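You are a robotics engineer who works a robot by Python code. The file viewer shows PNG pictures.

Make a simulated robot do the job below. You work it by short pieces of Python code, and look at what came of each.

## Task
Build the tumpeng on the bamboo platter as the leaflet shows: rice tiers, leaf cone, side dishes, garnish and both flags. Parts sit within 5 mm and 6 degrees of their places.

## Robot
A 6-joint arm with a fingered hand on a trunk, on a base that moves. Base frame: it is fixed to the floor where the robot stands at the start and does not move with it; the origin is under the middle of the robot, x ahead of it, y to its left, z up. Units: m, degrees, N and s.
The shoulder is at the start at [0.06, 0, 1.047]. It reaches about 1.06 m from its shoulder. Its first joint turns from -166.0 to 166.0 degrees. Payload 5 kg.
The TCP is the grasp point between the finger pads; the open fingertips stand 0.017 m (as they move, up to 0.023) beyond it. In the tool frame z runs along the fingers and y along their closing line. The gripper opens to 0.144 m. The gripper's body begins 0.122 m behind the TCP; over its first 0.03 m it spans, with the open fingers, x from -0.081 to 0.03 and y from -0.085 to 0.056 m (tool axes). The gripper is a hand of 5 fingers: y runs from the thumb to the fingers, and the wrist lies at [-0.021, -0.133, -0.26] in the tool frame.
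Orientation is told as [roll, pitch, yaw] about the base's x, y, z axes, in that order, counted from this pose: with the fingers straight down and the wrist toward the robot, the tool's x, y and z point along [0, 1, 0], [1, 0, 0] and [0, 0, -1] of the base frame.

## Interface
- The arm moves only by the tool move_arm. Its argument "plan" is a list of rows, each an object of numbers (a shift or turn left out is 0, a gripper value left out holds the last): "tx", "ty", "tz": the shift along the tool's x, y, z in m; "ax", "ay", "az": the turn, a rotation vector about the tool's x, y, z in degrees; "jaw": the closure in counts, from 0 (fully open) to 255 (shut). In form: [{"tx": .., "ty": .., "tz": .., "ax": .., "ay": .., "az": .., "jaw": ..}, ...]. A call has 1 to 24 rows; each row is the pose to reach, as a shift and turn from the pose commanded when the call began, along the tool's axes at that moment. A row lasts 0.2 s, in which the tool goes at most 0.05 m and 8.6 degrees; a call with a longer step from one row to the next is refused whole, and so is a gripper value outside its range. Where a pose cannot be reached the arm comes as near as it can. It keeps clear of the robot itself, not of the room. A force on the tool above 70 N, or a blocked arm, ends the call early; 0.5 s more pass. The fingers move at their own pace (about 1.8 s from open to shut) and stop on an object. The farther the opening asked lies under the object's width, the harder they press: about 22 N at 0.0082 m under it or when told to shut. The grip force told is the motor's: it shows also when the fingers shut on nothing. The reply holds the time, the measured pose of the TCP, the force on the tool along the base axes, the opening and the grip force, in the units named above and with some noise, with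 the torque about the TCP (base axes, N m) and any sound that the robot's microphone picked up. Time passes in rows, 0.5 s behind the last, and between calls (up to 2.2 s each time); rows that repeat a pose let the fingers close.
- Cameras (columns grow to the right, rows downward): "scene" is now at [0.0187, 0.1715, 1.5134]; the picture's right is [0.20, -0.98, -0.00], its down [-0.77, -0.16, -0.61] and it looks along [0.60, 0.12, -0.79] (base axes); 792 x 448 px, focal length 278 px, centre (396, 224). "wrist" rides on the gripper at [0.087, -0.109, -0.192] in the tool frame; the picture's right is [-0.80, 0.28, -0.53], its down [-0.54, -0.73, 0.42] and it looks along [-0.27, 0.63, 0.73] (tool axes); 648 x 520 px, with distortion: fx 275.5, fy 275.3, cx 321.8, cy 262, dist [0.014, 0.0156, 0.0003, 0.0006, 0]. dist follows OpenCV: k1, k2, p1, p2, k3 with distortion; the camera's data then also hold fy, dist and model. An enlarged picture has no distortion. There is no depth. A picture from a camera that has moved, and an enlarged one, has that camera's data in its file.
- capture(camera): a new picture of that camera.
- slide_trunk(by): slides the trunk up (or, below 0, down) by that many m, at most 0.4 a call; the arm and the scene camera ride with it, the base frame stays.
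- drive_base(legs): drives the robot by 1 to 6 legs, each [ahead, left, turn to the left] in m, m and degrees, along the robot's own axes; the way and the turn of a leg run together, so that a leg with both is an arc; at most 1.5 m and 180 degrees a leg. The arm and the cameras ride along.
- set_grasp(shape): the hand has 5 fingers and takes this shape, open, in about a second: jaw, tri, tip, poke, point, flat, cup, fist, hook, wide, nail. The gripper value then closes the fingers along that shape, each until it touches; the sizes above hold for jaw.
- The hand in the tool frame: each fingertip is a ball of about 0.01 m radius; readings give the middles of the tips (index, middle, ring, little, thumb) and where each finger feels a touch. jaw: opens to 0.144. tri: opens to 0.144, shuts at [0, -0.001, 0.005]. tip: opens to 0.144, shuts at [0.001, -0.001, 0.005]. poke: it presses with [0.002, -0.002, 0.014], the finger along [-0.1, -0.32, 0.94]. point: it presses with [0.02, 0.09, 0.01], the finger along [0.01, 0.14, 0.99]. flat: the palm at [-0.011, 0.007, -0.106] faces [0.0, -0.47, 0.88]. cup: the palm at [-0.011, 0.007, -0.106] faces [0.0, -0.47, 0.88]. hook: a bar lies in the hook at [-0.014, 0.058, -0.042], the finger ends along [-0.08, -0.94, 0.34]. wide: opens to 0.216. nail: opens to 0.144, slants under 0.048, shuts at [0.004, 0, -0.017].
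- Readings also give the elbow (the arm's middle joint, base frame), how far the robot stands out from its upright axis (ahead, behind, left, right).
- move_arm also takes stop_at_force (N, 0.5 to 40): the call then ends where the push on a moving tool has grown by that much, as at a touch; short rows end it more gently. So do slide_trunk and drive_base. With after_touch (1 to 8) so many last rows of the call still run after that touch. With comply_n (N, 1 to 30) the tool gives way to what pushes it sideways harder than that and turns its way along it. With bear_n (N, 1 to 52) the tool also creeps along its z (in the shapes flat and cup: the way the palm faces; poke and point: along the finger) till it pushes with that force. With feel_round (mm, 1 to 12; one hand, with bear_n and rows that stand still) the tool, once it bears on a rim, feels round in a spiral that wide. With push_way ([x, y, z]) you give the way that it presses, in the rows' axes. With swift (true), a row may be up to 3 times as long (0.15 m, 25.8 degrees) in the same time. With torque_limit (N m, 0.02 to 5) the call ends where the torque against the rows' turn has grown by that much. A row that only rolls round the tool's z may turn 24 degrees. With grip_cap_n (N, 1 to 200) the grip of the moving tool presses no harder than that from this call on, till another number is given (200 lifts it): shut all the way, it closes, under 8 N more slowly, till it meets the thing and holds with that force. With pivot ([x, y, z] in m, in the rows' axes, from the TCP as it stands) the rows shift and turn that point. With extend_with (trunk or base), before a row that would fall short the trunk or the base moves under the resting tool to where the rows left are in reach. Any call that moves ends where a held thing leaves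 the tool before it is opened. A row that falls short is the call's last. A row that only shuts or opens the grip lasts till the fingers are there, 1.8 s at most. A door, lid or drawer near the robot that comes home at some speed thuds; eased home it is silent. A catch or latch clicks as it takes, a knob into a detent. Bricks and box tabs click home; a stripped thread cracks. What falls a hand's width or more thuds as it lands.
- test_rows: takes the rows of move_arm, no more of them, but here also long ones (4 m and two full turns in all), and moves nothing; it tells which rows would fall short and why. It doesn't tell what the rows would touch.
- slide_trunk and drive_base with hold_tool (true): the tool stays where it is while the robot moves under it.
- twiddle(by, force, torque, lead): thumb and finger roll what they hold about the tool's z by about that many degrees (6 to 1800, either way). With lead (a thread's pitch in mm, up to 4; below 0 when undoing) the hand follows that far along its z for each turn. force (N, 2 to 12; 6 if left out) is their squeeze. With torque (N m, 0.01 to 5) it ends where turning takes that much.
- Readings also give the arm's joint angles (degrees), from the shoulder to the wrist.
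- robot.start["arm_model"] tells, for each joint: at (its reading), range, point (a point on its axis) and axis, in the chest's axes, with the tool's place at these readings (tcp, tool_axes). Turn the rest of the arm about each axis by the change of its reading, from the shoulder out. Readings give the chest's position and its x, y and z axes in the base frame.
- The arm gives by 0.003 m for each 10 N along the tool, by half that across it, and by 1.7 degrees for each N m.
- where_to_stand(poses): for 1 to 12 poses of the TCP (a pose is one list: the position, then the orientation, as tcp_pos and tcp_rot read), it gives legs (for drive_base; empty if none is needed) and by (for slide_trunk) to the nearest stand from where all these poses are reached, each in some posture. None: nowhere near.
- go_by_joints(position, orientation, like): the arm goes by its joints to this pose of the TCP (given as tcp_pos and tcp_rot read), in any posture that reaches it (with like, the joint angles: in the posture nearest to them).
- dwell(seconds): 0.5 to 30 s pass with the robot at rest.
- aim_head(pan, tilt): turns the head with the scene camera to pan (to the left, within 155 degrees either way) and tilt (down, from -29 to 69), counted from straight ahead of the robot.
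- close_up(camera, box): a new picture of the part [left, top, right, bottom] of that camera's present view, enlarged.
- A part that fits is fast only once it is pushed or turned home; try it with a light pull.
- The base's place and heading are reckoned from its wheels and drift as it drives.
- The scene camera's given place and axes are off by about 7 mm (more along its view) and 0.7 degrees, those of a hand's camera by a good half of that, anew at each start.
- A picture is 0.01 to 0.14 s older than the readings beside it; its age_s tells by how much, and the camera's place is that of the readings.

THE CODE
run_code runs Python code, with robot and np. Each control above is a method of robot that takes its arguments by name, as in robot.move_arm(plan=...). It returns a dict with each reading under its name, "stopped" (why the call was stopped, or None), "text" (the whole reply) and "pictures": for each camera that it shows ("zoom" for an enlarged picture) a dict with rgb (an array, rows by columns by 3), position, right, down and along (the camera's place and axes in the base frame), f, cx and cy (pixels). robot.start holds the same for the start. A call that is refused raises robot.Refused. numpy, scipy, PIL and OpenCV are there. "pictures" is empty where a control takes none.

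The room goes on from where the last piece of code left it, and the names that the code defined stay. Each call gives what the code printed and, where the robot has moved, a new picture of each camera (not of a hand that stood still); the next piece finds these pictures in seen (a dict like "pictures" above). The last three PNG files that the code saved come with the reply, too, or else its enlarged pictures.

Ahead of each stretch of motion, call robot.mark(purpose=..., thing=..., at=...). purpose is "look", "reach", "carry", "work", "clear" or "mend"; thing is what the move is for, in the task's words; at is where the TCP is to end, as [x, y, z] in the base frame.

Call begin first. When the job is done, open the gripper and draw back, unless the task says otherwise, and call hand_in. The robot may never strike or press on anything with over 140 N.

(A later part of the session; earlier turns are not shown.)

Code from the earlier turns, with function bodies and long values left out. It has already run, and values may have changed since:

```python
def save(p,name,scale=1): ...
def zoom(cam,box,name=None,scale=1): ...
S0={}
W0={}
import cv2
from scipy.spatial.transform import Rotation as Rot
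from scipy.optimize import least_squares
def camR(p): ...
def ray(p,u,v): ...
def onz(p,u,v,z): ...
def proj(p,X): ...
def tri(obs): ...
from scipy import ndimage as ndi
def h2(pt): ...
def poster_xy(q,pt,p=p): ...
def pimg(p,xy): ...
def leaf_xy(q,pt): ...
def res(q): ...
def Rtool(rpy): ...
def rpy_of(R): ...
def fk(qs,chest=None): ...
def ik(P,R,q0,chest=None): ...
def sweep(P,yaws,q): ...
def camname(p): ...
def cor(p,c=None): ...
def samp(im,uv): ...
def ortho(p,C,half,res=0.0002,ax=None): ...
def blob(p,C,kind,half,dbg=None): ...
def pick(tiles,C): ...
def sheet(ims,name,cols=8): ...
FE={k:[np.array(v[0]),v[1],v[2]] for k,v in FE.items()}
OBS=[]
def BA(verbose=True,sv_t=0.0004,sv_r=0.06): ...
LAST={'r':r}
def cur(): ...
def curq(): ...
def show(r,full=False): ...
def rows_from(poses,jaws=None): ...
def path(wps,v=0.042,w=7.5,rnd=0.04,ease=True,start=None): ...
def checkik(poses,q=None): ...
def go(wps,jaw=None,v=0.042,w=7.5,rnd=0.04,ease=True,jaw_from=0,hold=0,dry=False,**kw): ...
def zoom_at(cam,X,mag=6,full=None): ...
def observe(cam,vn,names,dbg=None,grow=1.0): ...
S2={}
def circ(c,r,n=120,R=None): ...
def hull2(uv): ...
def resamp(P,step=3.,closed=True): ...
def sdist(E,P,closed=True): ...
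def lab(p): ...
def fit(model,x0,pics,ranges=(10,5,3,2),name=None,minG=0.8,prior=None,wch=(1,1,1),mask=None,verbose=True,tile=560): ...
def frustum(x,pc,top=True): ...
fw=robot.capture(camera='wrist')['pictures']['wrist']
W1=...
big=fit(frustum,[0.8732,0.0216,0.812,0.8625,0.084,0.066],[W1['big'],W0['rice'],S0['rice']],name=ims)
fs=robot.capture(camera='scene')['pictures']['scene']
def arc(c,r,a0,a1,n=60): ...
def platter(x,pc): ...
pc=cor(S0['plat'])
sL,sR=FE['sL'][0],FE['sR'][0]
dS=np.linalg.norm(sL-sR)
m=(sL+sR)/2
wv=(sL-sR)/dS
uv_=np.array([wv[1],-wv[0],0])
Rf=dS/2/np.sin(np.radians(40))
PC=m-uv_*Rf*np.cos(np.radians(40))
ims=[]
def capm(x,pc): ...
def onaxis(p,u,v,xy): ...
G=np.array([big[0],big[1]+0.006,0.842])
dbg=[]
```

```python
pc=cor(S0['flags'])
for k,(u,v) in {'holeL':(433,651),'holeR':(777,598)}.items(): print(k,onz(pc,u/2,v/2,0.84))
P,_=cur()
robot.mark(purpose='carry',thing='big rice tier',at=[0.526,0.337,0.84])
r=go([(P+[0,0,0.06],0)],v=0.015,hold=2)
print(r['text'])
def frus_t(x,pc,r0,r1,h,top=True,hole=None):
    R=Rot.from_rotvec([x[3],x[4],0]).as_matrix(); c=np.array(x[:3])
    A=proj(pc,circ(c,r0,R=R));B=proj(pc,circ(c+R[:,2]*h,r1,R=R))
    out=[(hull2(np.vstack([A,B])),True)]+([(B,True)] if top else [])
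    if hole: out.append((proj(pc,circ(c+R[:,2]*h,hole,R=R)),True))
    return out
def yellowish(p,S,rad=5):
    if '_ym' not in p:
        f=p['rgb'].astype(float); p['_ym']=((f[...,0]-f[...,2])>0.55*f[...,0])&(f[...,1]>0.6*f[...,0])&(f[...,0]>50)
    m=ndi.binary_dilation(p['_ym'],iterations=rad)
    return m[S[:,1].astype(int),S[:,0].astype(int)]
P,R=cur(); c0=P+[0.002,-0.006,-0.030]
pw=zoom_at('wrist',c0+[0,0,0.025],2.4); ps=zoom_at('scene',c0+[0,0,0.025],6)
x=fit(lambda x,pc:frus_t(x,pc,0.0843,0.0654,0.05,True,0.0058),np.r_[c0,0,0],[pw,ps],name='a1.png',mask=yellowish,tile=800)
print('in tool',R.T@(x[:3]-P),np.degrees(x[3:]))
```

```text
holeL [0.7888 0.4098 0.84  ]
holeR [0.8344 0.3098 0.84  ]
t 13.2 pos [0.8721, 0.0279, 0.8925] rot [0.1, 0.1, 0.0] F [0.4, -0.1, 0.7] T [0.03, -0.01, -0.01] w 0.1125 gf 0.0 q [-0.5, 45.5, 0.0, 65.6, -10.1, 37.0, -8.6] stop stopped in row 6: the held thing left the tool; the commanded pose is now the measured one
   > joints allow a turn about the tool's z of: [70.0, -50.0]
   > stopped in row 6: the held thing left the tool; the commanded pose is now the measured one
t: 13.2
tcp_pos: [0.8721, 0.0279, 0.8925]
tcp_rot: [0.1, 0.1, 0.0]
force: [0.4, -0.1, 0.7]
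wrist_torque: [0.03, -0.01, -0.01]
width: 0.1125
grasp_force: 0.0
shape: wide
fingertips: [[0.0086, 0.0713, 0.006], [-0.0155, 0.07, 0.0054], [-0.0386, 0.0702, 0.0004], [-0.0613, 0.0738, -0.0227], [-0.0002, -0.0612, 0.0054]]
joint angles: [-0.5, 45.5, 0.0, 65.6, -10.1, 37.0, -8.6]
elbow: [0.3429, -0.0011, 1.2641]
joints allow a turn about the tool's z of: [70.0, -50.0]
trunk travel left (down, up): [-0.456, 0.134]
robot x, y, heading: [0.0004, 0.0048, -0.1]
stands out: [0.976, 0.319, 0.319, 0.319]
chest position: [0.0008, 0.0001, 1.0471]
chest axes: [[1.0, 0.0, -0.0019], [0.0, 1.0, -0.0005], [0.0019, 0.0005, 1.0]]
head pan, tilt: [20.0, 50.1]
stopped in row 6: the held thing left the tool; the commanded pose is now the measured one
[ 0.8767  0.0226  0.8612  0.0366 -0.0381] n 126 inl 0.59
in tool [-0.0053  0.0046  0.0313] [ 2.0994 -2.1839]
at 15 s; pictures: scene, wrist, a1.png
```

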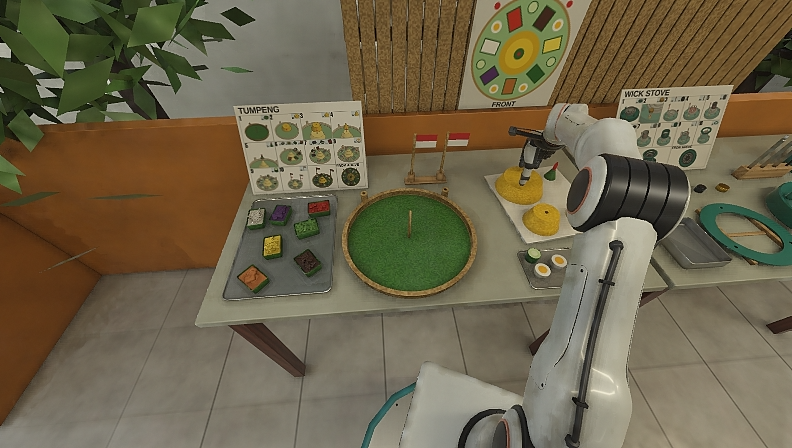

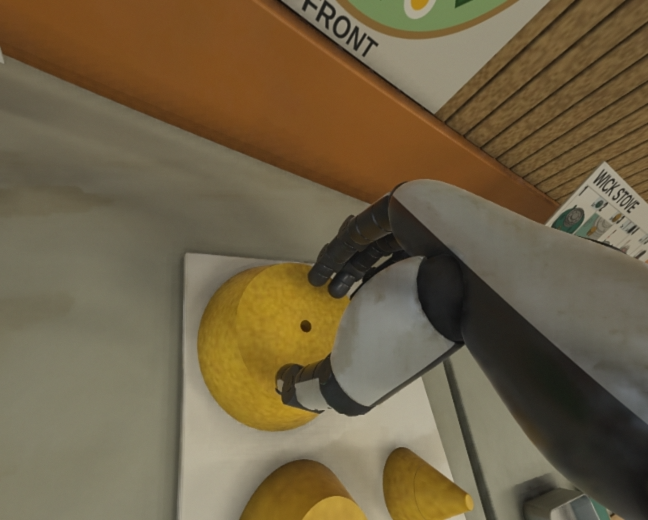

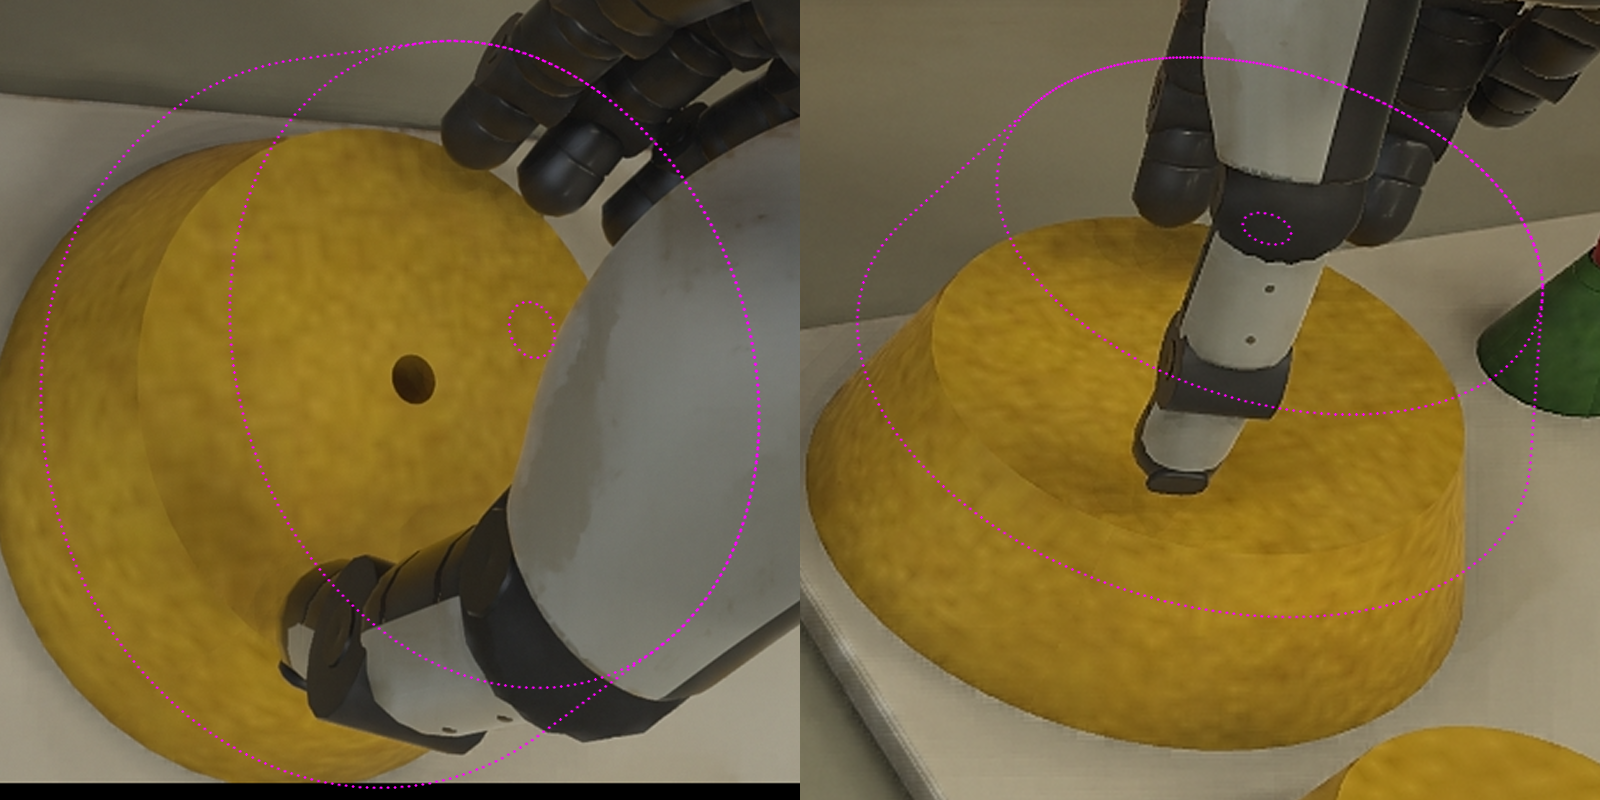

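```python
big2=fit(frustum,[0.876,0.0216,0.8132,0.8631,0.0843,0.0654],[pw,ps],mask=yellowish,prior=lambda x:(x[2:]-big[2:])/0.00002)
OBS[:]=[o for o in OBS]  # 'big' has moved: never observe it again under this name
FE['big_old']=FE.pop('big'); OBS[:]=[(a,'big_old' if b=='big' else b,c,d) for a,b,c,d in OBS]
BA()
G=np.array([big2[0]+0.002,big2[1]+0.006,0.843])
robot.mark(purpose='mend',thing='big rice tier',at=G.tolist())
show(robot.move_arm(plan=[dict(jaw=45)],grip_cap_n=200))
go([(G,0)],v=0.02)
r=show(robot.move_arm(plan=[dict(jaw=255)]),True)
r=show(robot.dwell(seconds=0.5),True)
```

```text
[0.8767 0.0214 0.8113 0.8612 0.0852 0.0661] n 862 inl 0.91
cost 3.691822307172508 rms mm 0.0265139666079878
scene [-4.54  5.08 -6.54 -0.01 -0.07  0.19] [2.43 1.27 1.67 0.11 0.09 0.1 ]
wrist [ 2.12  0.91 -1.3  -0.24  0.25 -0.02] [2.09 1.86 2.31 0.11 0.16 0.11]
  s0 [-0.02 -0.   -0.04  0.    0.   -0.  ]
  s1 [-0.04  0.07  0.02 -0.01 -0.   -0.  ]
  s2 [ 0.04 -0.04  0.    0.   -0.    0.01]
  w0 [ 0.03  0.04  0.11 -0.02  0.01  0.01]
  w1 [ 0.18 -0.12 -0.11  0.02  0.01 -0.02]
  w2 [-0.17  0.09 -0.01 -0.01 -0.01  0.  ]
big_old [0.8737 0.0212 0.8638] [2.  2.5 2.8]
cuc1 [ 0.5785 -0.0389  0.834 ] [1.8 2.5 2.3]
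cuc2 [ 0.6467 -0.2099  0.834 ] [2.  2.6 2.3]
cuc3 [ 0.609  -0.2714  0.834 ] [2.  2.6 2.3]
egg1 [ 0.5305 -0.064   0.8321] [1.8 2.5 2.3]
egg2 [ 0.5784 -0.108   0.8321] [1.9 2.5 2.3]
egg3 [ 0.5832 -0.2005  0.832 ] [1.9 2.5 2.3]
egg4 [ 0.6666 -0.2545  0.8321] [2.1 2.6 2.3]
mid [ 0.7299 -0.0592  0.8635] [1.9 2.5 2.4]
sL [0.6252 0.5284 0.8515] [4.  3.2 4.7]
sR [0.7381 0.2683 0.8515] [4.5 2.5 4.7]
skt [0.5307 0.3325 0.9317] [10279733.4  2897732.2 11585237.5]
t 17.1 pos [0.872, 0.0277, 0.8926] rot [0.1, 0.1, 0.0] F [-0.6, -1.1, -0.2] T [-0.01, 0.01, -0.01] w 0.178 gf 0.1 q [-0.5, 45.5, 0.0, 65.6, -10.1, 37.0, -8.6] stop None
   > mean force: [0.18, -0.3, -0.13]
   > joints allow a turn about the tool's z of: [70.0, -50.0]
t 18.5 pos [0.8778, 0.0278, 0.8424] rot [0.1, 0.1, 0.0] F [0.4, 0.5, 0.1] T [0.01, -0.01, 0.0] w 0.178 gf 0.1 q [-0.5, 49.9, 0.0, 65.4, -8.9, 32.2, -7.2] stop None
   > joints allow a turn about the tool's z of: [70.0, 0.0]
t: 20.8
tcp_pos: [0.8783, 0.0262, 0.8443]
tcp_rot: [0.0, 0.5, 0.1]
force: [2.9, -0.5, 2.5]
mean force: [0.45, -0.23, 0.55]
wrist_torque: [-0.01, 0.22, 0.08]
width: 0.1357
grasp_force: 22.1
shape: wide
fingertips: [[0.0077, 0.0788, 0.0056], [-0.0148, 0.0805, 0.0054], [-0.0391, 0.0718, 0.0004], [-0.0611, 0.0714, -0.0217], [0.0, -0.0809, 0.0028]]
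touch: [[0.0086, 0.0722, 0.0068], [-0.0161, 0.0729, 0.0079], [-0.0347, 0.066, 0.0028], -, [0.0009, -0.0708, -0.0002]]
joint angles: [-0.5, 50.0, 0.0, 64.8, -9.0, 33.1, -7.7]
elbow: [0.3566, 0.0008, 1.2423]
joints allow a turn about the tool's z of: [70.0, 0.0]
trunk travel left (down, up): [-0.456, 0.134]
robot x, y, heading: [0.0004, 0.0048, -0.1]
stands out: [0.986, 0.319, 0.319, 0.319]
chest position: [0.0008, -0.0, 1.0471]
chest axes: [[1.0, 0.0, -0.0019], [0.0, 1.0, -0.0004], [0.0019, 0.0004, 1.0]]
head pan, tilt: [20.0, 50.1]
t: 21.3
tcp_pos: [0.8783, 0.0261, 0.8444]
tcp_rot: [-0.1, 0.4, 0.2]
force: [1.9, -0.2, 3.3]
mean force: [2.43, -0.42, 3.42]
wrist_torque: [-0.04, 0.2, 0.08]
width: 0.1353
grasp_force: 22.4
shape: wide
fingertips: [[0.0077, 0.0788, 0.0056], [-0.0148, 0.0805, 0.0054], [-0.0391, 0.0718, 0.0004], [-0.0596, 0.0708, -0.0219], [0.0, -0.0809, 0.0028]]
touch: [[0.0084, 0.0715, 0.0062], [-0.016, 0.0727, 0.0082], [-0.035, 0.065, 0.0028], -, [0.0015, -0.071, -0.0013]]
joint angles: [-0.5, 50.0, 0.0, 64.8, -8.9, 33.0, -7.8]
elbow: [0.3566, 0.0008, 1.2423]
trunk travel left (down, up): [-0.456, 0.134]
robot x, y, heading: [0.0004, 0.0048, -0.1]
stands out: [0.986, 0.319, 0.319, 0.319]
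chest position: [0.0008, -0.0, 1.0471]
chest axes: [[1.0, 0.0, -0.0019], [0.0, 1.0, -0.0004], [0.0019, 0.0004, 1.0]]
head pan, tilt: [20.0, 50.1]
at 21 s; pictures: scene, wrist
```

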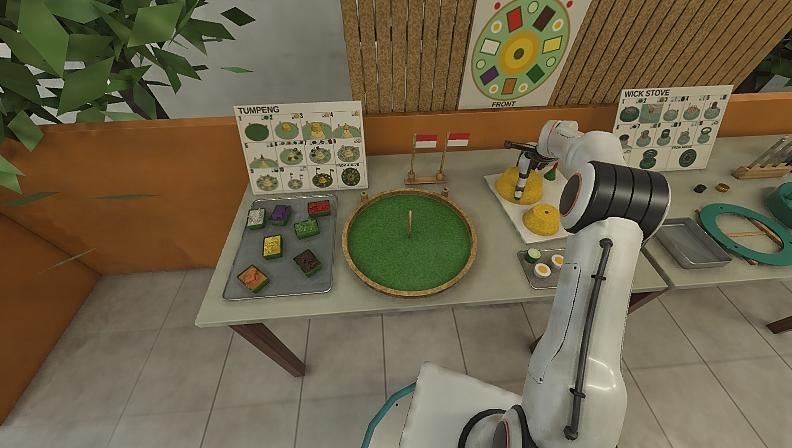

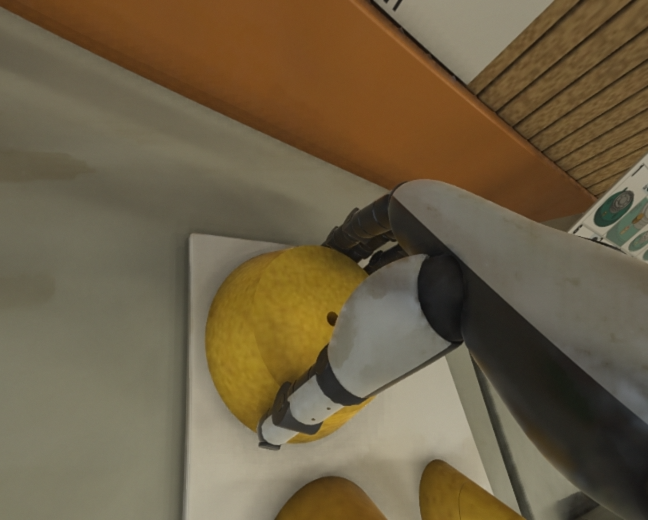

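```python
robot.mark(purpose='carry',thing='big rice tier',at=[0.526,0.337,0.84])
r=show(robot.move_arm(plan=[dict(tz=-z) for z in (0.002,0.004,0.006,0.008,0.008,0.008,0.008)]),True)
P,R=cur()
c0=np.array([0.8767,0.0214,0.816])
pw=zoom_at('wrist',c0+[0,0,0.025],2.4); ps=zoom_at('scene',c0+[0,0,0.025],6)
x=fit(lambda x,pc:frus_t(x,pc,0.0843,0.0654,0.05,True,0.0058),np.r_[c0,0,0],[pw,ps],name='a1.png',mask=yellowish,tile=800,ranges=(14,8,4,2))
print('in tool',R.T@(x[:3]-P),np.degrees(x[3:]))
```

```text
t: 23.0
tcp_pos: [0.8784, 0.0259, 0.849]
tcp_rot: [0.0, 0.0, -0.1]
force: [0.4, 0.5, -6.7]
mean force: [-0.14, 0.16, -6.22]
wrist_torque: [-0.02, -0.12, 0.02]
width: 0.1348
grasp_force: 22.3
shape: wide
fingertips: [[0.0079, 0.0772, 0.0054], [-0.0157, 0.0792, 0.0065], [-0.0387, 0.071, 0.0001], [-0.0596, 0.0708, -0.0219], [0.0006, -0.0802, 0.0044]]
touch: [[0.008, 0.0704, 0.0068], [-0.0163, 0.0726, 0.0075], [-0.0345, 0.0644, 0.0028], -, [-0.0007, -0.0696, -0.0001]]
joint angles: [-0.4, 49.3, 0.0, 65.6, -8.7, 32.4, -7.5]
elbow: [0.3569, -0.0002, 1.2483]
joints allow a turn about the tool's z of: [60.0, -50.0]
trunk travel left (down, up): [-0.456, 0.134]
robot x, y, heading: [0.0004, 0.0048, -0.1]
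stands out: [0.985, 0.319, 0.319, 0.319]
chest position: [0.0022, -0.0, 1.0458]
chest axes: [[1.0, 0.0001, -0.0023], [-0.0001, 1.0, -0.0005], [0.0023, 0.0005, 1.0]]
head pan, tilt: [20.0, 50.1]
[0.8759 0.0213 0.8149 0.0007 0.0121] n 936 inl 0.88
in tool [-0.0046 -0.0025  0.0341] [0.0423 0.6926]
at 23 s; pictures: scene, wrist, a1.png
```

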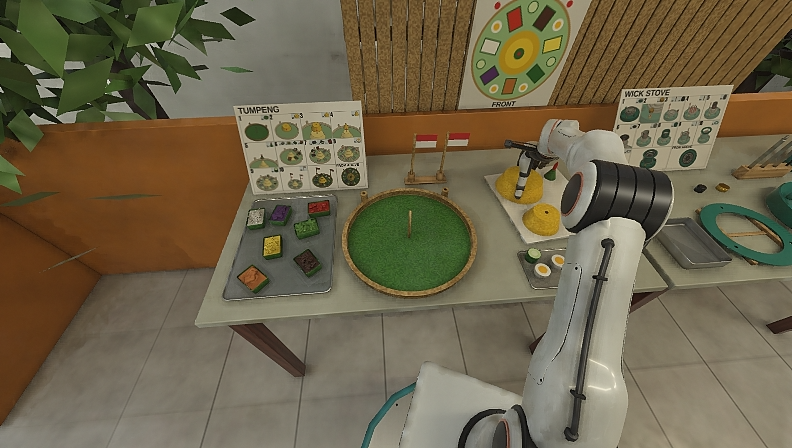

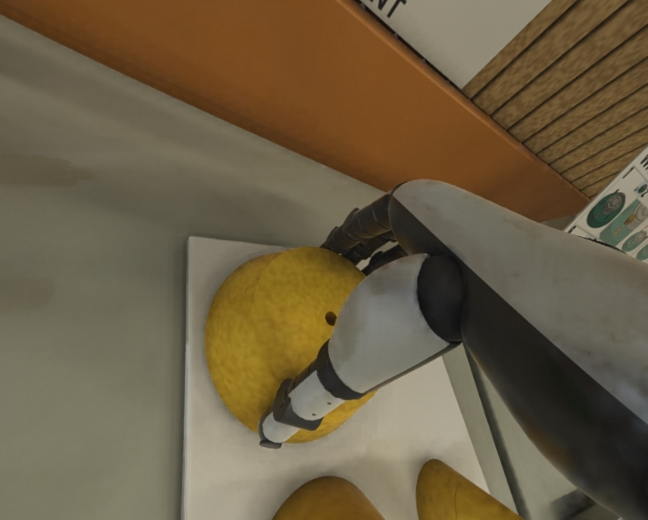

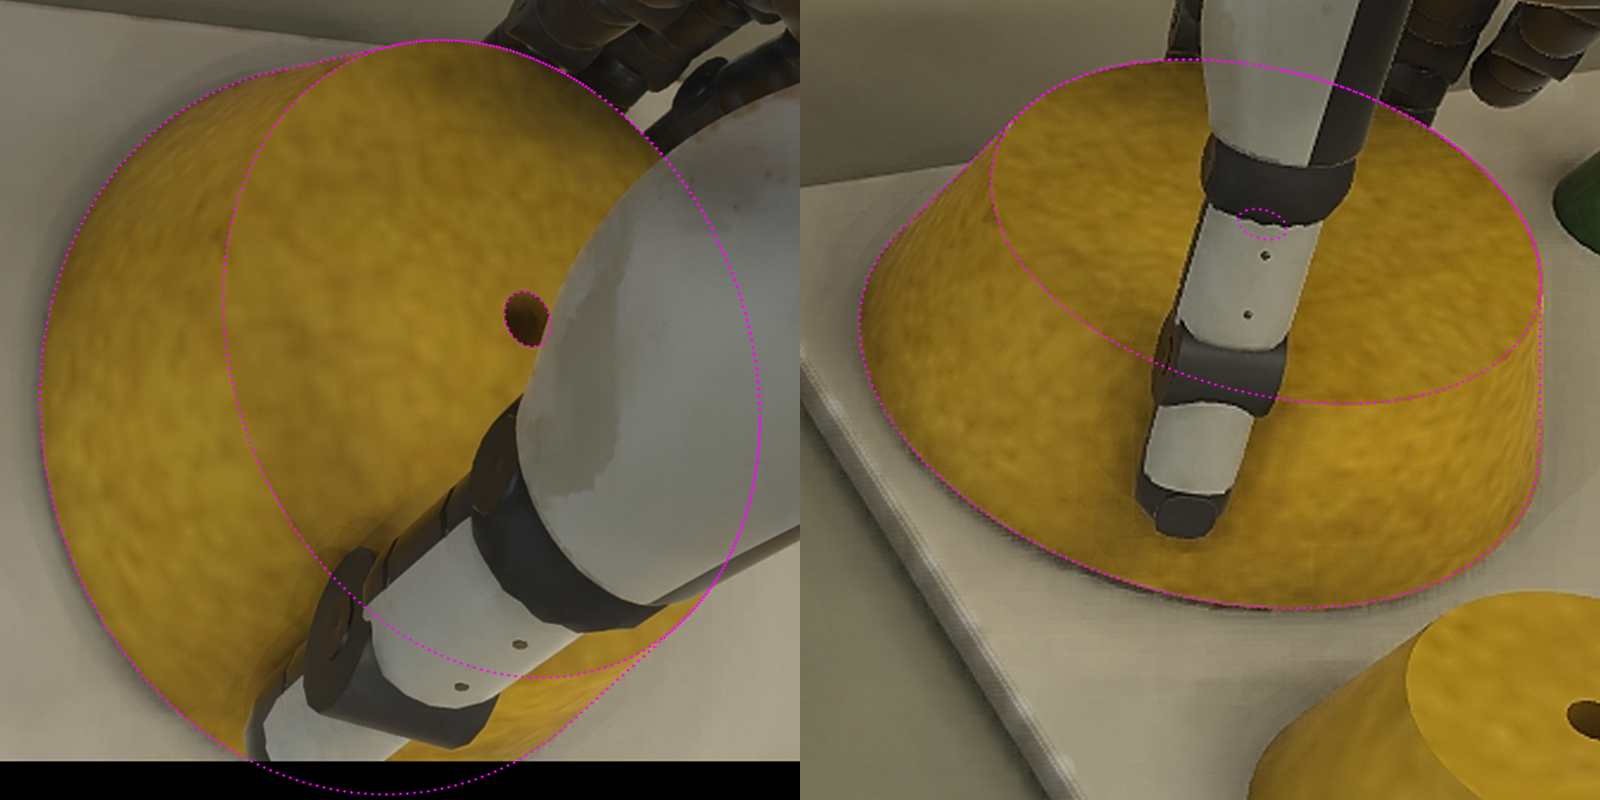

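```python
r=show(robot.move_arm(plan=[dict(tz=-z) for z in (0.002,0.005,0.008,0.011,0.012,0.012,0.012,0.012)]),True)
def held_tier(dims,off,hole=0.0058,name='a1.png',cams=('wrist','scene'),ranges=(14,8,4,2)):
    P,R=cur(); c0=P+R@np.array(off)
    pics=[zoom_at(c,c0+[0,0,dims[2]/2],(2.4 if dims[0]>0.07 else 3.2) if c=='wrist' else 6) for c in cams]
    x=fit(lambda x,pc:frus_t(x,pc,*dims,hole is not None,hole),np.r_[c0,0,0],pics,name=name,mask=yellowish,tile=600,ranges=ranges)
    o=R.T@(x[:3]-P); print('in tool',o,'tilt',np.degrees(x[3:])); return x,o
BIG=(0.0843,0.0654,0.05)
x,o=held_tier(BIG,[-0.0046,-0.0025,0.0341])
```

```text
t: 24.7
tcp_pos: [0.8786, 0.0276, 0.862]
tcp_rot: [0.0, 0.1, -0.1]
force: [-0.2, 1.0, -4.7]
mean force: [-0.21, -0.38, -4.15]
wrist_torque: [0.0, -0.03, 0.03]
width: 0.1311
grasp_force: 22.2
shape: wide
fingertips: [[0.0075, 0.0731, 0.0069], [-0.015, 0.0743, 0.0057], [-0.038, 0.0672, 0.0002], [-0.0605, 0.07, -0.0221], [-0.0004, -0.0755, 0.0049]]
touch: [[0.0089, 0.0663, 0.0077], [-0.015, 0.0676, 0.0089], -, -, [-0.0013, -0.0684, 0.0077]]
joint angles: [-0.4, 48.6, 0.0, 64.8, -9.3, 34.2, -7.9]
elbow: [0.3527, 0.0031, 1.2494]
joints allow a turn about the tool's z of: [70.0, -50.0]
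trunk travel left (down, up): [-0.456, 0.134]
robot x, y, heading: [0.0004, 0.0048, -0.1]
stands out: [0.984, 0.319, 0.319, 0.319]
chest position: [0.0021, -0.0, 1.0458]
chest axes: [[1.0, 0.0001, -0.0022], [-0.0001, 1.0, -0.0005], [0.0022, 0.0005, 1.0]]
head pan, tilt: [20.0, 50.1]
[ 0.8768  0.0213  0.8137 -0.0041 -0.0017] n 897 inl 0.83
in tool [-0.0063 -0.0017  0.0483] tilt [-0.2362 -0.0988]
at 25 s; pictures: scene, wrist, a1.png
```

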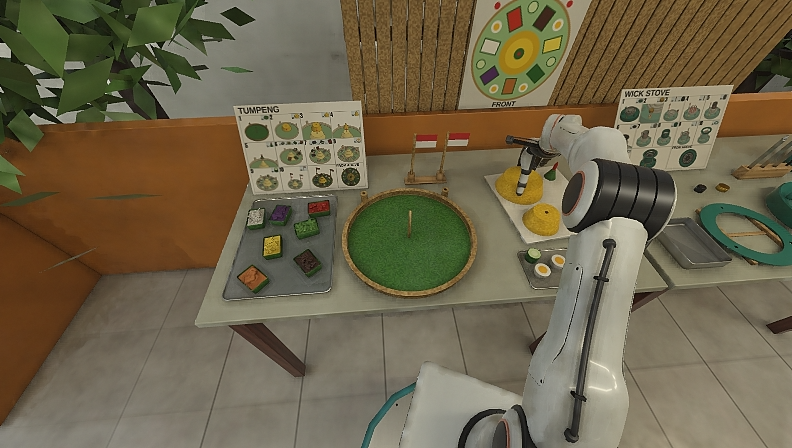

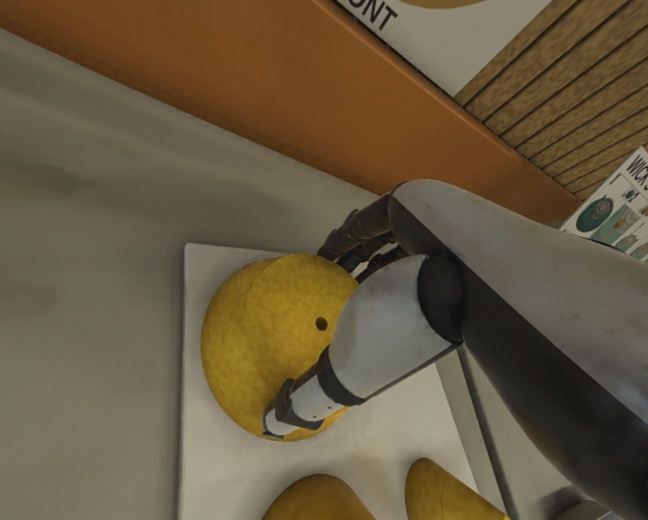

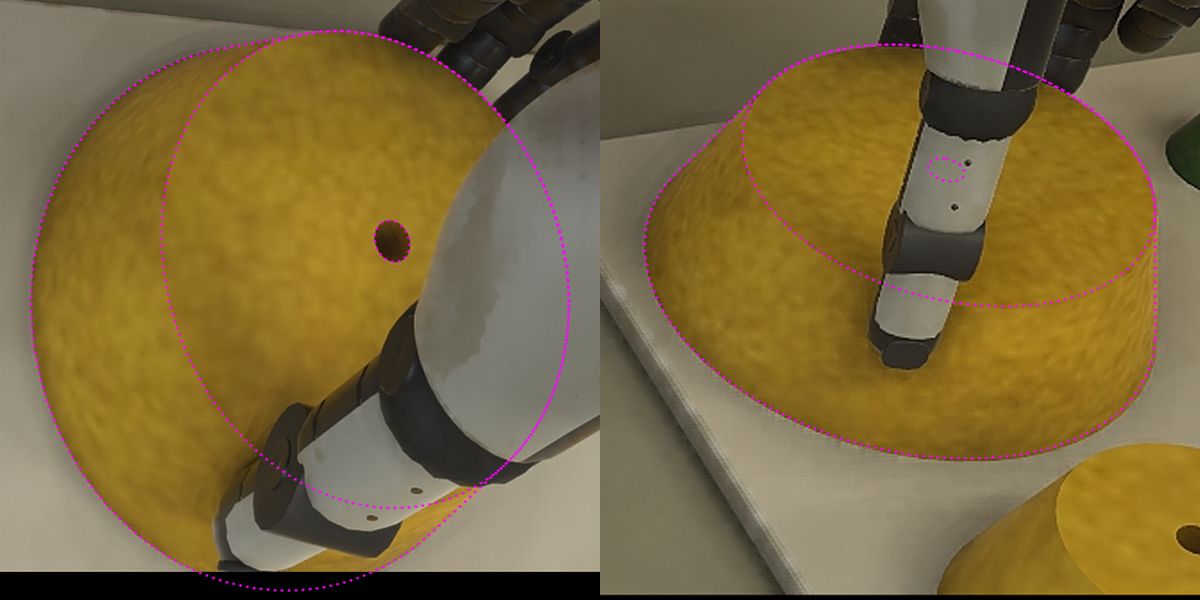

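```python
def brief(r):
    LAST['r']=r
    L={l.split(':')[0]:l.split(':',1)[1] for l in r['text'].split('\n') if ':' in l}
    print('t',r['t'],'pos',r['tcp_pos'],r['tcp_rot'],'meanF',L.get('mean force'),'F',r['force'],'T',r['wrist_torque'],'w',r['width'],'gf',r['grasp_force'],r['stopped'])
    print('   tips',r['fingertips'],'\n   touch',L.get('touch'))
    return r
robot.mark(purpose='mend',thing='big rice tier',at=[0.878,0.027,0.845])
for i in range(3):
    r=brief(robot.move_arm(plan=[dict(tz=z) for z in (0.002,0.004,0.006,0.006,0.006,0.006)]))
    if r['force'][2]>22 or r['stopped']: break
```

```text
t 26.0 pos [0.8792, 0.0261, 0.8605] [0.0, 0.1, 0.0] meanF  [0.27, 0.3, 5.01] F [-0.2, 0.5, 5.2] T [-0.02, 0.06, 0.03] w 0.1307 gf 22.0 None
   tips [[0.0084, 0.0719, 0.0058], [-0.015, 0.0743, 0.0057], [-0.0393, 0.066, 0.0005], [-0.0598, 0.0679, -0.0198], [-0.0013, -0.0756, 0.0049]] 
   touch  [[0.008, 0.0646, 0.0083], [-0.0147, 0.0665, 0.0085], [-0.0351, 0.0594, 0.0041], -, [-0.0006, -0.0673, 0.0081]]
t 27.3 pos [0.8808, 0.0262, 0.8617] [-0.1, -0.1, 0.0] meanF  [-1.14, -1.33, 12.81] F [-1.3, -1.5, 12.9] T [-0.05, 0.15, 0.08] w 0.1306 gf 22.0 None
   tips [[0.0084, 0.0719, 0.0058], [-0.0154, 0.0728, 0.0061], [-0.0387, 0.0657, 0.0009], [-0.0598, 0.0679, -0.0198], [-0.0006, -0.077, 0.0047]] 
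   touch  [[0.0083, 0.0645, 0.0087], [-0.0159, 0.0662, 0.009], [-0.0348, 0.058, 0.0045], -, [-0.0005, -0.0692, 0.0068]]
t 28.6 pos [0.8812, 0.0265, 0.8614] [0.0, 0.1, -0.2] meanF  [-1.85, 0.14, 21.48] F [-2.4, 0.1, 21.3] T [-0.02, 0.39, -0.08] w 0.1307 gf 22.0 None
   tips [[0.0087, 0.0705, 0.0064], [-0.0154, 0.0728, 0.0061], [-0.0398, 0.0659, 0.0008], [-0.0598, 0.0679, -0.0198], [-0.0024, -0.0772, 0.0041]] 
   touch  [[0.0078, 0.0648, 0.007], [-0.0157, 0.0646, 0.0078], [-0.0343, 0.0579, 0.005], -, [-0.001, -0.068, 0.0044]]
at 29 s; pictures: scene, wrist
```

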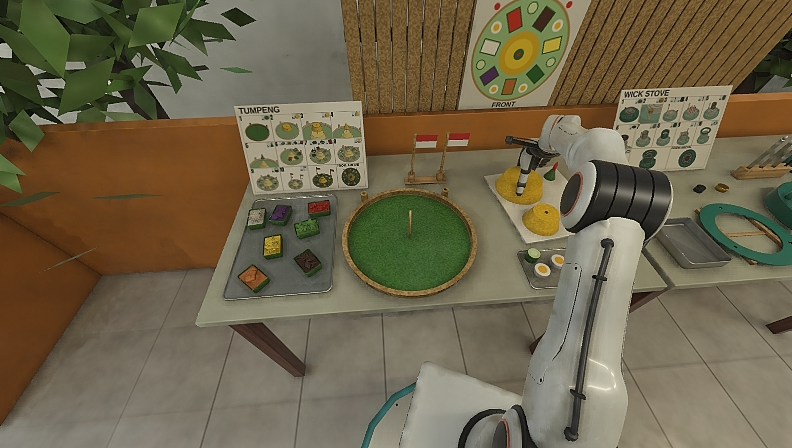

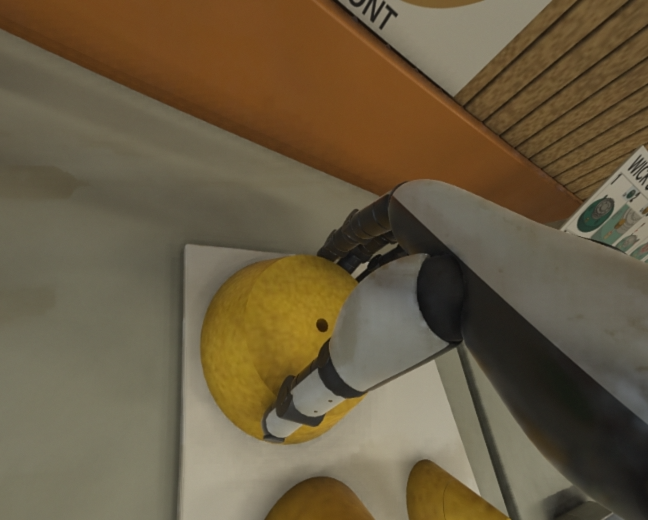

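```python
r=brief(robot.move_arm(plan=[dict(tz=z) for z in (0.002,0.004,0.006,0.007,0.007,0.007,0.007)]))
r=brief(robot.move_arm(plan=[dict(tz=-z) for z in (0.004,0.009,0.014,0.018,0.021,0.021,0.021,0.021)]))
r=brief(robot.move_arm(plan=[dict(tz=-z) for z in (0.002,0.004,0.005,0.005,0.005,0.005)]))
```

```text
t 30.2 pos [0.8808, 0.0268, 0.861] [0.0, 0.0, -0.2] meanF  [-4.85, 0.62, 31.52] F [-3.4, 0.4, 31.2] T [0.0, 0.56, -0.05] w 0.1304 gf 22.4 None
   tips [[0.0087, 0.0705, 0.0064], [-0.0162, 0.0727, 0.0057], [-0.0398, 0.0659, 0.0008], [-0.0598, 0.0679, -0.0198], [-0.0023, -0.0785, 0.0037]] 
   touch  [[0.0089, 0.0636, 0.0078], [-0.0152, 0.0648, 0.0084], -, -, [-0.0004, -0.0687, 0.0028]]
t 31.9 pos [0.8795, 0.0266, 0.862] [-0.1, 0.2, 0.0] meanF  [1.54, 0.21, 2.79] F [1.8, 1.0, 1.9] T [-0.01, 0.12, 0.06] w 0.1313 gf 21.8 None
   tips [[0.0078, 0.0712, 0.0055], [-0.0165, 0.0733, 0.0055], [-0.0398, 0.0659, 0.0008], [-0.0598, 0.0679, -0.0198], [-0.0013, -0.0739, 0.0061]] 
   touch  [[0.0088, 0.0654, 0.0081], [-0.0158, 0.0674, 0.0081], [-0.0347, 0.0592, 0.0037], -, [-0.0011, -0.0677, 0.0056]]
t 33.2 pos [0.8765, 0.0277, 0.8619] [-0.1, 0.1, 0.0] meanF  [0.04, 0.14, -5.88] F [0.0, -0.5, -7.1] T [0.01, -0.01, -0.02] w 0.1313 gf 21.3 None
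   tips [[0.0084, 0.0726, 0.0065], [-0.0165, 0.0733, 0.0055], [-0.0398, 0.0659, 0.0008], [-0.0598, 0.0679, -0.0198], [-0.0013, -0.0739, 0.0061]] 
   touch  [[0.0074, 0.0659, 0.0079], [-0.0161, 0.067, 0.0079], [-0.0352, 0.0589, 0.0035], -, [-0.0017, -0.0656, 0.0058]]
at 33 s; pictures: scene, wrist
```

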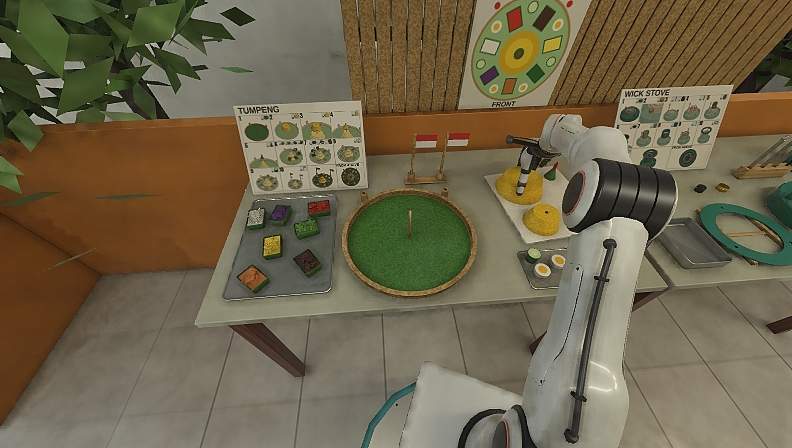

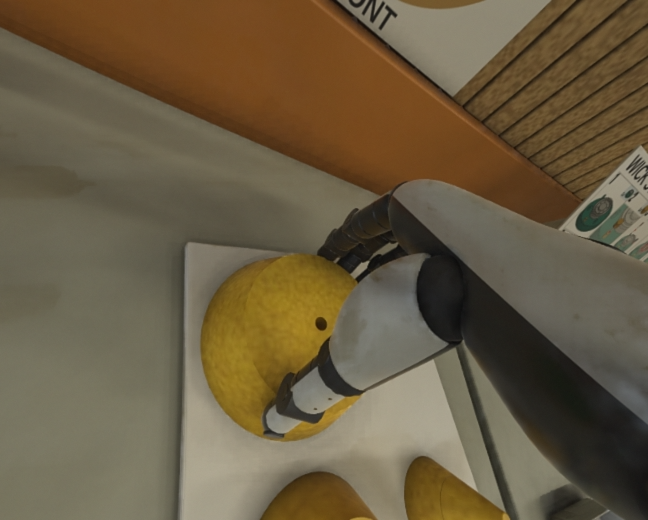

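```python
r=brief(robot.move_arm(plan=[dict(tz=-z) for z in (0.0005,0.001,0.0015,0.002,0.002,0.002,0.002,0.002)]))
r=brief(robot.move_arm(plan=[dict(tz=-z) for z in (0.0005,0.001,0.0015,0.002,0.0025,0.003,0.003,0.003,0.003,0.003)]))
x,o=held_tier(BIG,[-0.0063,-0.001,0.049])
```

```text
t 34.9 pos [0.8777, 0.0269, 0.8647] [-0.1, 0.1, -0.1] meanF  [-0.51, -0.11, -5.71] F [-0.9, -1.0, -6.2] T [0.04, -0.03, -0.01] w 0.1303 gf 22.1 None
   tips [[0.0092, 0.0717, 0.0056], [-0.016, 0.0732, 0.0052], [-0.0393, 0.065, 0.001], [-0.0598, 0.0679, -0.0198], [-0.0012, -0.0742, 0.0057]] 
   touch  [[0.0092, 0.0657, 0.008], [-0.016, 0.0647, 0.0087], -, -, [-0.0011, -0.0673, 0.0083]]
t 37.1 pos [0.8785, 0.0265, 0.8668] [-0.1, 0.1, 0.0] meanF  [-0.89, -0.05, -5.39] F [-2.2, 0.1, -4.9] T [-0.04, 0.0, -0.01] w 0.1294 gf 22.4 None
   tips [[0.0078, 0.0708, 0.0069], [-0.0167, 0.0721, 0.0053], [-0.039, 0.0636, 0.0005], [-0.0598, 0.0679, -0.0198], [-0.0009, -0.0729, 0.0049]] 
   touch  [[0.008, 0.064, 0.0082], [-0.0159, 0.0654, 0.0082], -, -, [-0.0007, -0.0661, 0.0077]]
[ 0.8763  0.0213  0.813   0.0033 -0.006 ] n 817 inl 0.69
in tool [-0.0051 -0.0021  0.0538] tilt [ 0.1915 -0.3428]
at 37 s; pictures: scene, wrist, a1.png
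```

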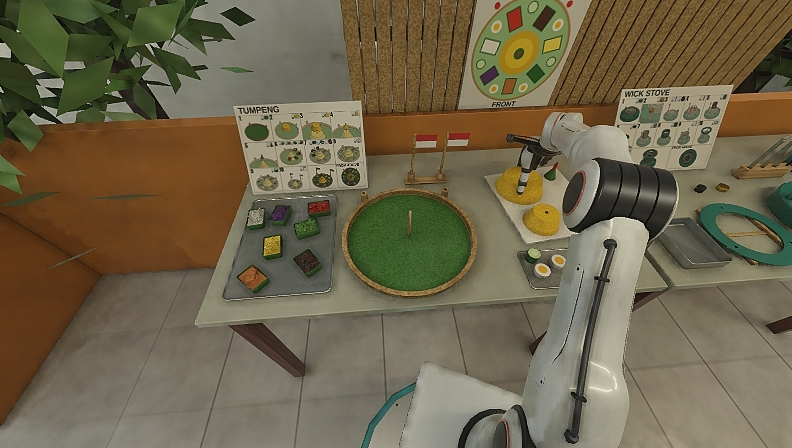

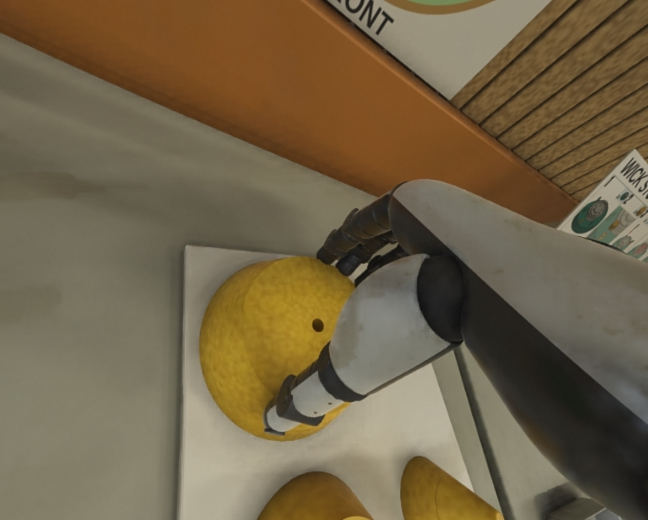

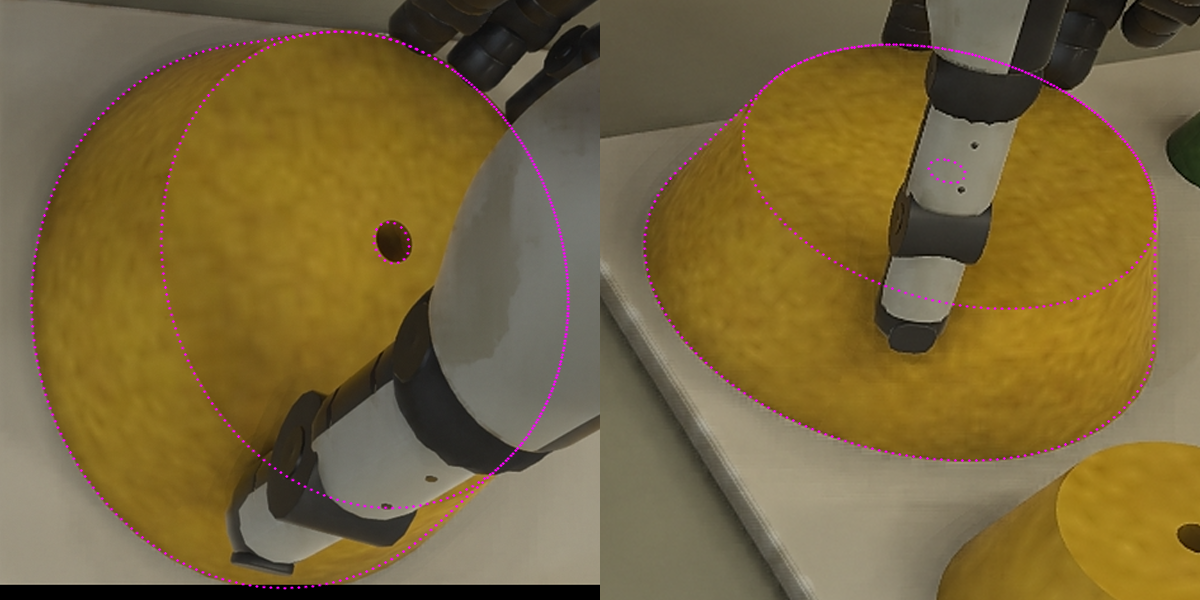

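```python
TB=np.array([0.8765,0.0213,0.8135])
def rollpose(th,yaw,off=np.array([-0.005,0,0.029]),c=TB):
    R0_=Rtool([0,0,yaw]); f=R0_[:,1]; piv=c-f*0.0843
    R=Rtool([0,-th,yaw]); return piv+R@(np.array([0,0.0843,0])-off),R
for yaw in (-45,-30,-20,20,30):
    q=curq(); P,_=cur()
    for y in np.linspace(0,yaw,5): q,e=ik(P,Rtool([0,0,y]),q)
    print('yaw',yaw)
    for th in range(0,75,5):
        P,R=rollpose(th,yaw); q,e=ik(P,R,q)
        if th%10==0: print('  ',th,P.round(3),q.round(),round(e,1),fk(q)[2][4:].round(2).tolist())
    if yaw<0:
      for y2 in (-30,-10):
        qq=q.copy()
        for s_ in np.linspace(0,1,8):
            qq,e=ik(P*(1-s_)+s_*np.array([0.50,0.335,1.0]),Rtool([0,-70,yaw*(1-s_)+s_*y2]),qq)
        print('  at skewer, yaw',y2,qq.round(),round(e,1),end=' ')
        for th in range(70,-1,-10):
            qq,e=ik(np.array([0.52,0.335,0.97]),Rtool([0,-th,y2]),qq)
            if th in(50,30,10,0): print(qq[3:].round(),end=' ')
        print()
```

```text
yaw -45
   0 [0.88  0.025 0.842] [ -8.  57.  52. -54.  62.  55.] 0.0 [[0.77, 0.1, 1.1], [0.8, 0.07, 1.05]]
   10 [0.876 0.029 0.857] [-12.  52.  63. -69.  57.  73.] 0.0 [[0.74, 0.14, 1.09], [0.77, 0.1, 1.04]]
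   20 [0.869 0.035 0.87 ] [-15.  49.  72. -87.  59.  89.] 0.0 [[0.7, 0.17, 1.07], [0.74, 0.13, 1.03]]
   30 [0.862 0.043 0.881] [ -18.   49.   77. -103.   65.  101.] 0.0 [[0.67, 0.2, 1.04], [0.72, 0.16, 1.01]]
   40 [0.853 0.052 0.89 ] [ -21.   50.   81. -117.   75.  109.] 0.0 [[0.65, 0.23, 1.0], [0.7, 0.18, 0.99]]
   50 [0.843 0.062 0.897] [ -24.   53.   83. -129.   87.  112.] 0.0 [[0.63, 0.25, 0.96], [0.68, 0.2, 0.96]]
   60 [0.832 0.072 0.901] [ -25.   57.   83. -140.  100.  112.] 0.0 [[0.61, 0.26, 0.92], [0.66, 0.21, 0.92]]
   70 [0.822 0.083 0.903] [ -27.   63.   81. -152.  114.  108.] 0.0 [[0.6, 0.27, 0.87], [0.65, 0.23, 0.89]]
  at skewer, yaw -30 [ -69.   39.  111. -145.  140.   94.] 0.0 [-120.  112.  105.] [-98.  91. 101.] [-75.  77.  88.] [-62.  74.  78.] 
  at skewer, yaw -10 [ -67.   30.  129. -153.  127.  114.] 0.0 [-131.   95.  121.] [-106.   70.  110.] [-74.  56.  84.] [-57.  55.  67.] 
yaw -30
   0 [0.879 0.026 0.842] [ -6.  53.  61. -45.  47.  44.] 0.0 [[0.75, 0.07, 1.1], [0.79, 0.05, 1.05]]
   10 [0.874 0.029 0.857] [ -9.  46.  74. -66.  39.  70.] 0.0 [[0.71, 0.1, 1.09], [0.75, 0.07, 1.04]]
   20 [0.866 0.033 0.87 ] [-11.  43.  84. -93.  39.  97.] 0.0 [[0.67, 0.12, 1.07], [0.72, 0.09, 1.03]]
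   30 [0.857 0.039 0.881] [ -14.   41.   91. -116.   48.  116.] 0.0 [[0.63, 0.14, 1.04], [0.69, 0.11, 1.01]]
   40 [0.846 0.045 0.89 ] [ -16.   42.   97. -133.   61.  126.] 0.0 [[0.6, 0.16, 1.0], [0.66, 0.13, 0.99]]
   50 [0.834 0.052 0.897] [ -19.   44.  100. -145.   76.  130.] 0.0 [[0.58, 0.18, 0.96], [0.64, 0.14, 0.96]]
   60 [0.821 0.059 0.901] [ -20.   49.  101. -156.   93.  129.] 0.0 [[0.56, 0.19, 0.92], [0.62, 0.15, 0.92]]
   70 [0.807 0.067 0.903] [ -22.   54.   99. -164.  108.  124.] 9.1 [[0.55, 0.2, 0.87], [0.61, 0.17, 0.89]]
  at skewer, yaw -30 [ -69.   39.  111. -145.  140.   94.] 0.0 [-120.  112.  105.] [-98.  91. 101.] [-75.  77.  88.] [-62.  74.  78.] 
  at skewer, yaw -10 [ -67.   30.  129. -153.  127.  114.] 0.0 [-131.   95.  121.] [-106.   70.  110.] [-74.  56.  84.] [-57.  55.  67.] 
yaw -20
   0 [0.878 0.026 0.842] [ -4.  51.  64. -36.  39.  32.] 0.0 [[0.75, 0.05, 1.1], [0.79, 0.04, 1.05]]
   10 [0.872 0.028 0.857] [ -6.  44.  78. -61.  27.  63.] 0.0 [[0.7, 0.07, 1.09], [0.75, 0.05, 1.04]]
   20 [0.864 0.031 0.87 ] [  -8.   40.   89. -102.   27.  104.] 0.0 [[0.66, 0.08, 1.07], [0.71, 0.06, 1.03]]
   30 [0.854 0.035 0.881] [ -10.   38.   97. -132.   38.  129.] 0.0 [[0.62, 0.1, 1.04], [0.68, 0.08, 1.01]]
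   40 [0.842 0.039 0.89 ] [ -12.   38.  104. -149.   54.  139.] 0.0 [[0.58, 0.11, 1.0], [0.65, 0.09, 0.99]]
   50 [0.829 0.044 0.897] [ -14.   40.  108. -161.   72.  141.] 0.0 [[0.55, 0.12, 0.96], [0.62, 0.1, 0.96]]
   60 [0.815 0.049 0.901] [ -17.   44.  108. -164.   87.  136.] 18.6 [[0.54, 0.15, 0.93], [0.6, 0.12, 0.93]]
   70 [0.8   0.054 0.903] [ -21.   48.  105. -164.  100.  131.] 48.7 [[0.53, 0.18, 0.9], [0.59, 0.15, 0.91]]
  at skewer, yaw -30 [ -69.   39.  111. -145.  140.   94.] 0.0 [-120.  112.  105.] [-98.  91. 101.] [-75.  77.  88.] [-62.  74.  78.] 
  at skewer, yaw -10 [ -67.   30.  129. -153.  127.  114.] 0.0 [-131.   95.  121.] [-106.   70.  110.] [-74.  56.  84.] [-57.  55.  67.] 
yaw 20
   0 [0.875 0.026 0.842] [  3.  53.  60.  14.  40. -50.] 0.0 [[0.76, -0.04, 1.1], [0.8, -0.03, 1.05]]
   10 [0.869 0.024 0.857] [  5.  46.  75.  44.  27. -73.] 0.0 [[0.71, -0.06, 1.09], [0.76, -0.04, 1.04]]
   20 [0.861 0.021 0.87 ] [   7.   41.   86.   87.   26. -115.] 0.0 [[0.67, -0.07, 1.07], [0.72, -0.05, 1.03]]
   30 [0.851 0.017 0.881] [   9.   39.   95.  113.   37. -148.] 0.0 [[0.63, -0.09, 1.04], [0.69, -0.06, 1.01]]
   40 [0.839 0.013 0.89 ] [  11.   39.  102.  122.   53. -167.] 0.0 [[0.59, -0.1, 1.0], [0.66, -0.08, 0.99]]
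   50 [0.826 0.008 0.897] [  13.   41.  103.  119.   66. -172.] 20.7 [[0.58, -0.12, 0.98], [0.64, -0.1, 0.97]]
   60 [0.812 0.003 0.901] [  16.   43.  102.  113.   76. -172.] 55.5 [[0.57, -0.15, 0.96], [0.64, -0.12, 0.96]]
   70 [ 0.797 -0.002  0.903] [  18.   46.  100.  109.   86. -172.] 91.9 [[0.58, -0.17, 0.94], [0.64, -0.14, 0.95]]
yaw 30
   0 [0.874 0.026 0.842] [  5.  56.  55.  18.  49. -66.] 0.0 [[0.77, -0.06, 1.1], [0.81, -0.04, 1.05]]
   10 [0.869 0.022 0.857] [  7.  49.  69.  44.  39. -86.] 0.0 [[0.73, -0.08, 1.09], [0.77, -0.06, 1.04]]
   20 [0.861 0.018 0.87 ] [  10.   45.   80.   72.   38. -114.] 0.0 [[0.69, -0.11, 1.07], [0.74, -0.08, 1.03]]
   30 [0.852 0.013 0.881] [  12.   43.   88.   92.   46. -139.] 0.0 [[0.65, -0.13, 1.04], [0.71, -0.1, 1.01]]
   40 [0.841 0.006 0.89 ] [  15.   43.   94.  101.   59. -157.] 0.0 [[0.62, -0.15, 1.0], [0.68, -0.11, 0.99]]
   50 [ 0.829 -0.001  0.897] [  17.   45.   98.  104.   74. -171.] 0.0 [[0.59, -0.16, 0.96], [0.65, -0.13, 0.96]]
   60 [ 0.816 -0.008  0.901] [  19.   49.   95.  100.   85. -172.] 31.8 [[0.59, -0.19, 0.94], [0.65, -0.15, 0.95]]
   70 [ 0.802 -0.016  0.903] [  21.   53.   91.   96.   94. -172.] 66.3 [[0.6, -0.21, 0.92], [0.66, -0.17, 0.93]]
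at 37 s; pictures: none, as the robot has not moved
```

```python
YAW=-32
Rg=Rtool([0,-4,YAW]); f_=Rtool([0,0,YAW])[:,1]; l_=Rtool([0,0,YAW])[:,0]
G=TB+[0,0,0.032]+f_*0.002+l_*0.003
robot.mark(purpose='mend',thing='big rice tier',at=G.round(4).tolist())
show(robot.move_arm(plan=[dict(jaw=45)]))
P,_=cur()
go([(np.r_[G[:2],P[2]],[0,-3,YAW*0.85]),(G,[0,-4,YAW])],v=0.02,w=6,rnd=0.01)
pw=zoom_at('wrist',TB+[0,0,0.025],2.4); ps=zoom_at('scene',TB+[0,0,0.025],6)
x=fit(lambda x,pc:frus_t(x,pc,*BIG,True,0.0058),np.r_[TB,0,0],[pw,ps],name='a1.png',mask=yellowish,tile=600)
P,R=cur(); print('in tool',R.T@(x[:3]-P))
print(LAST['r']['fingertips'])
```

```text
t 39.5 pos [0.8785, 0.0265, 0.8666] rot [-0.1, 0.1, 0.0] F [0.4, -0.3, 0.1] T [-0.04, -0.01, 0.01] w 0.1765 gf 0.0 q [-0.4, 48.2, 0.0, 64.7, -9.5, 34.8, -8.0] stop None
   > mean force: [0.02, 0.14, -0.24]
   > joints allow a turn about the tool's z of: [60.0, -50.0]
t 41.3 pos [0.8797, 0.0248, 0.8487] rot [0.3, -4.0, -32.2] F [-0.3, 0.8, -0.8] T [-0.02, -0.01, 0.04] w 0.1778 gf 0.2 q [-7.1, 50.1, 0.0, 65.8, -53.8, 43.9, 56.2] stop None
   > joints allow a turn about the tool's z of: [40.0, -20.0]
[ 0.8761  0.0231  0.8139 -0.0018 -0.0016] n 705 inl 0.89
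in tool [-0.0035 -0.0045  0.0345]
[[0.0085, 0.0993, -0.0064], [-0.0161, 0.0981, -0.005], [-0.0398, 0.1004, -0.0108], [-0.0612, 0.0948, -0.038], [-0.0002, -0.0996, -0.0075]]
at 41 s; pictures: scene, wrist, a1.png
```

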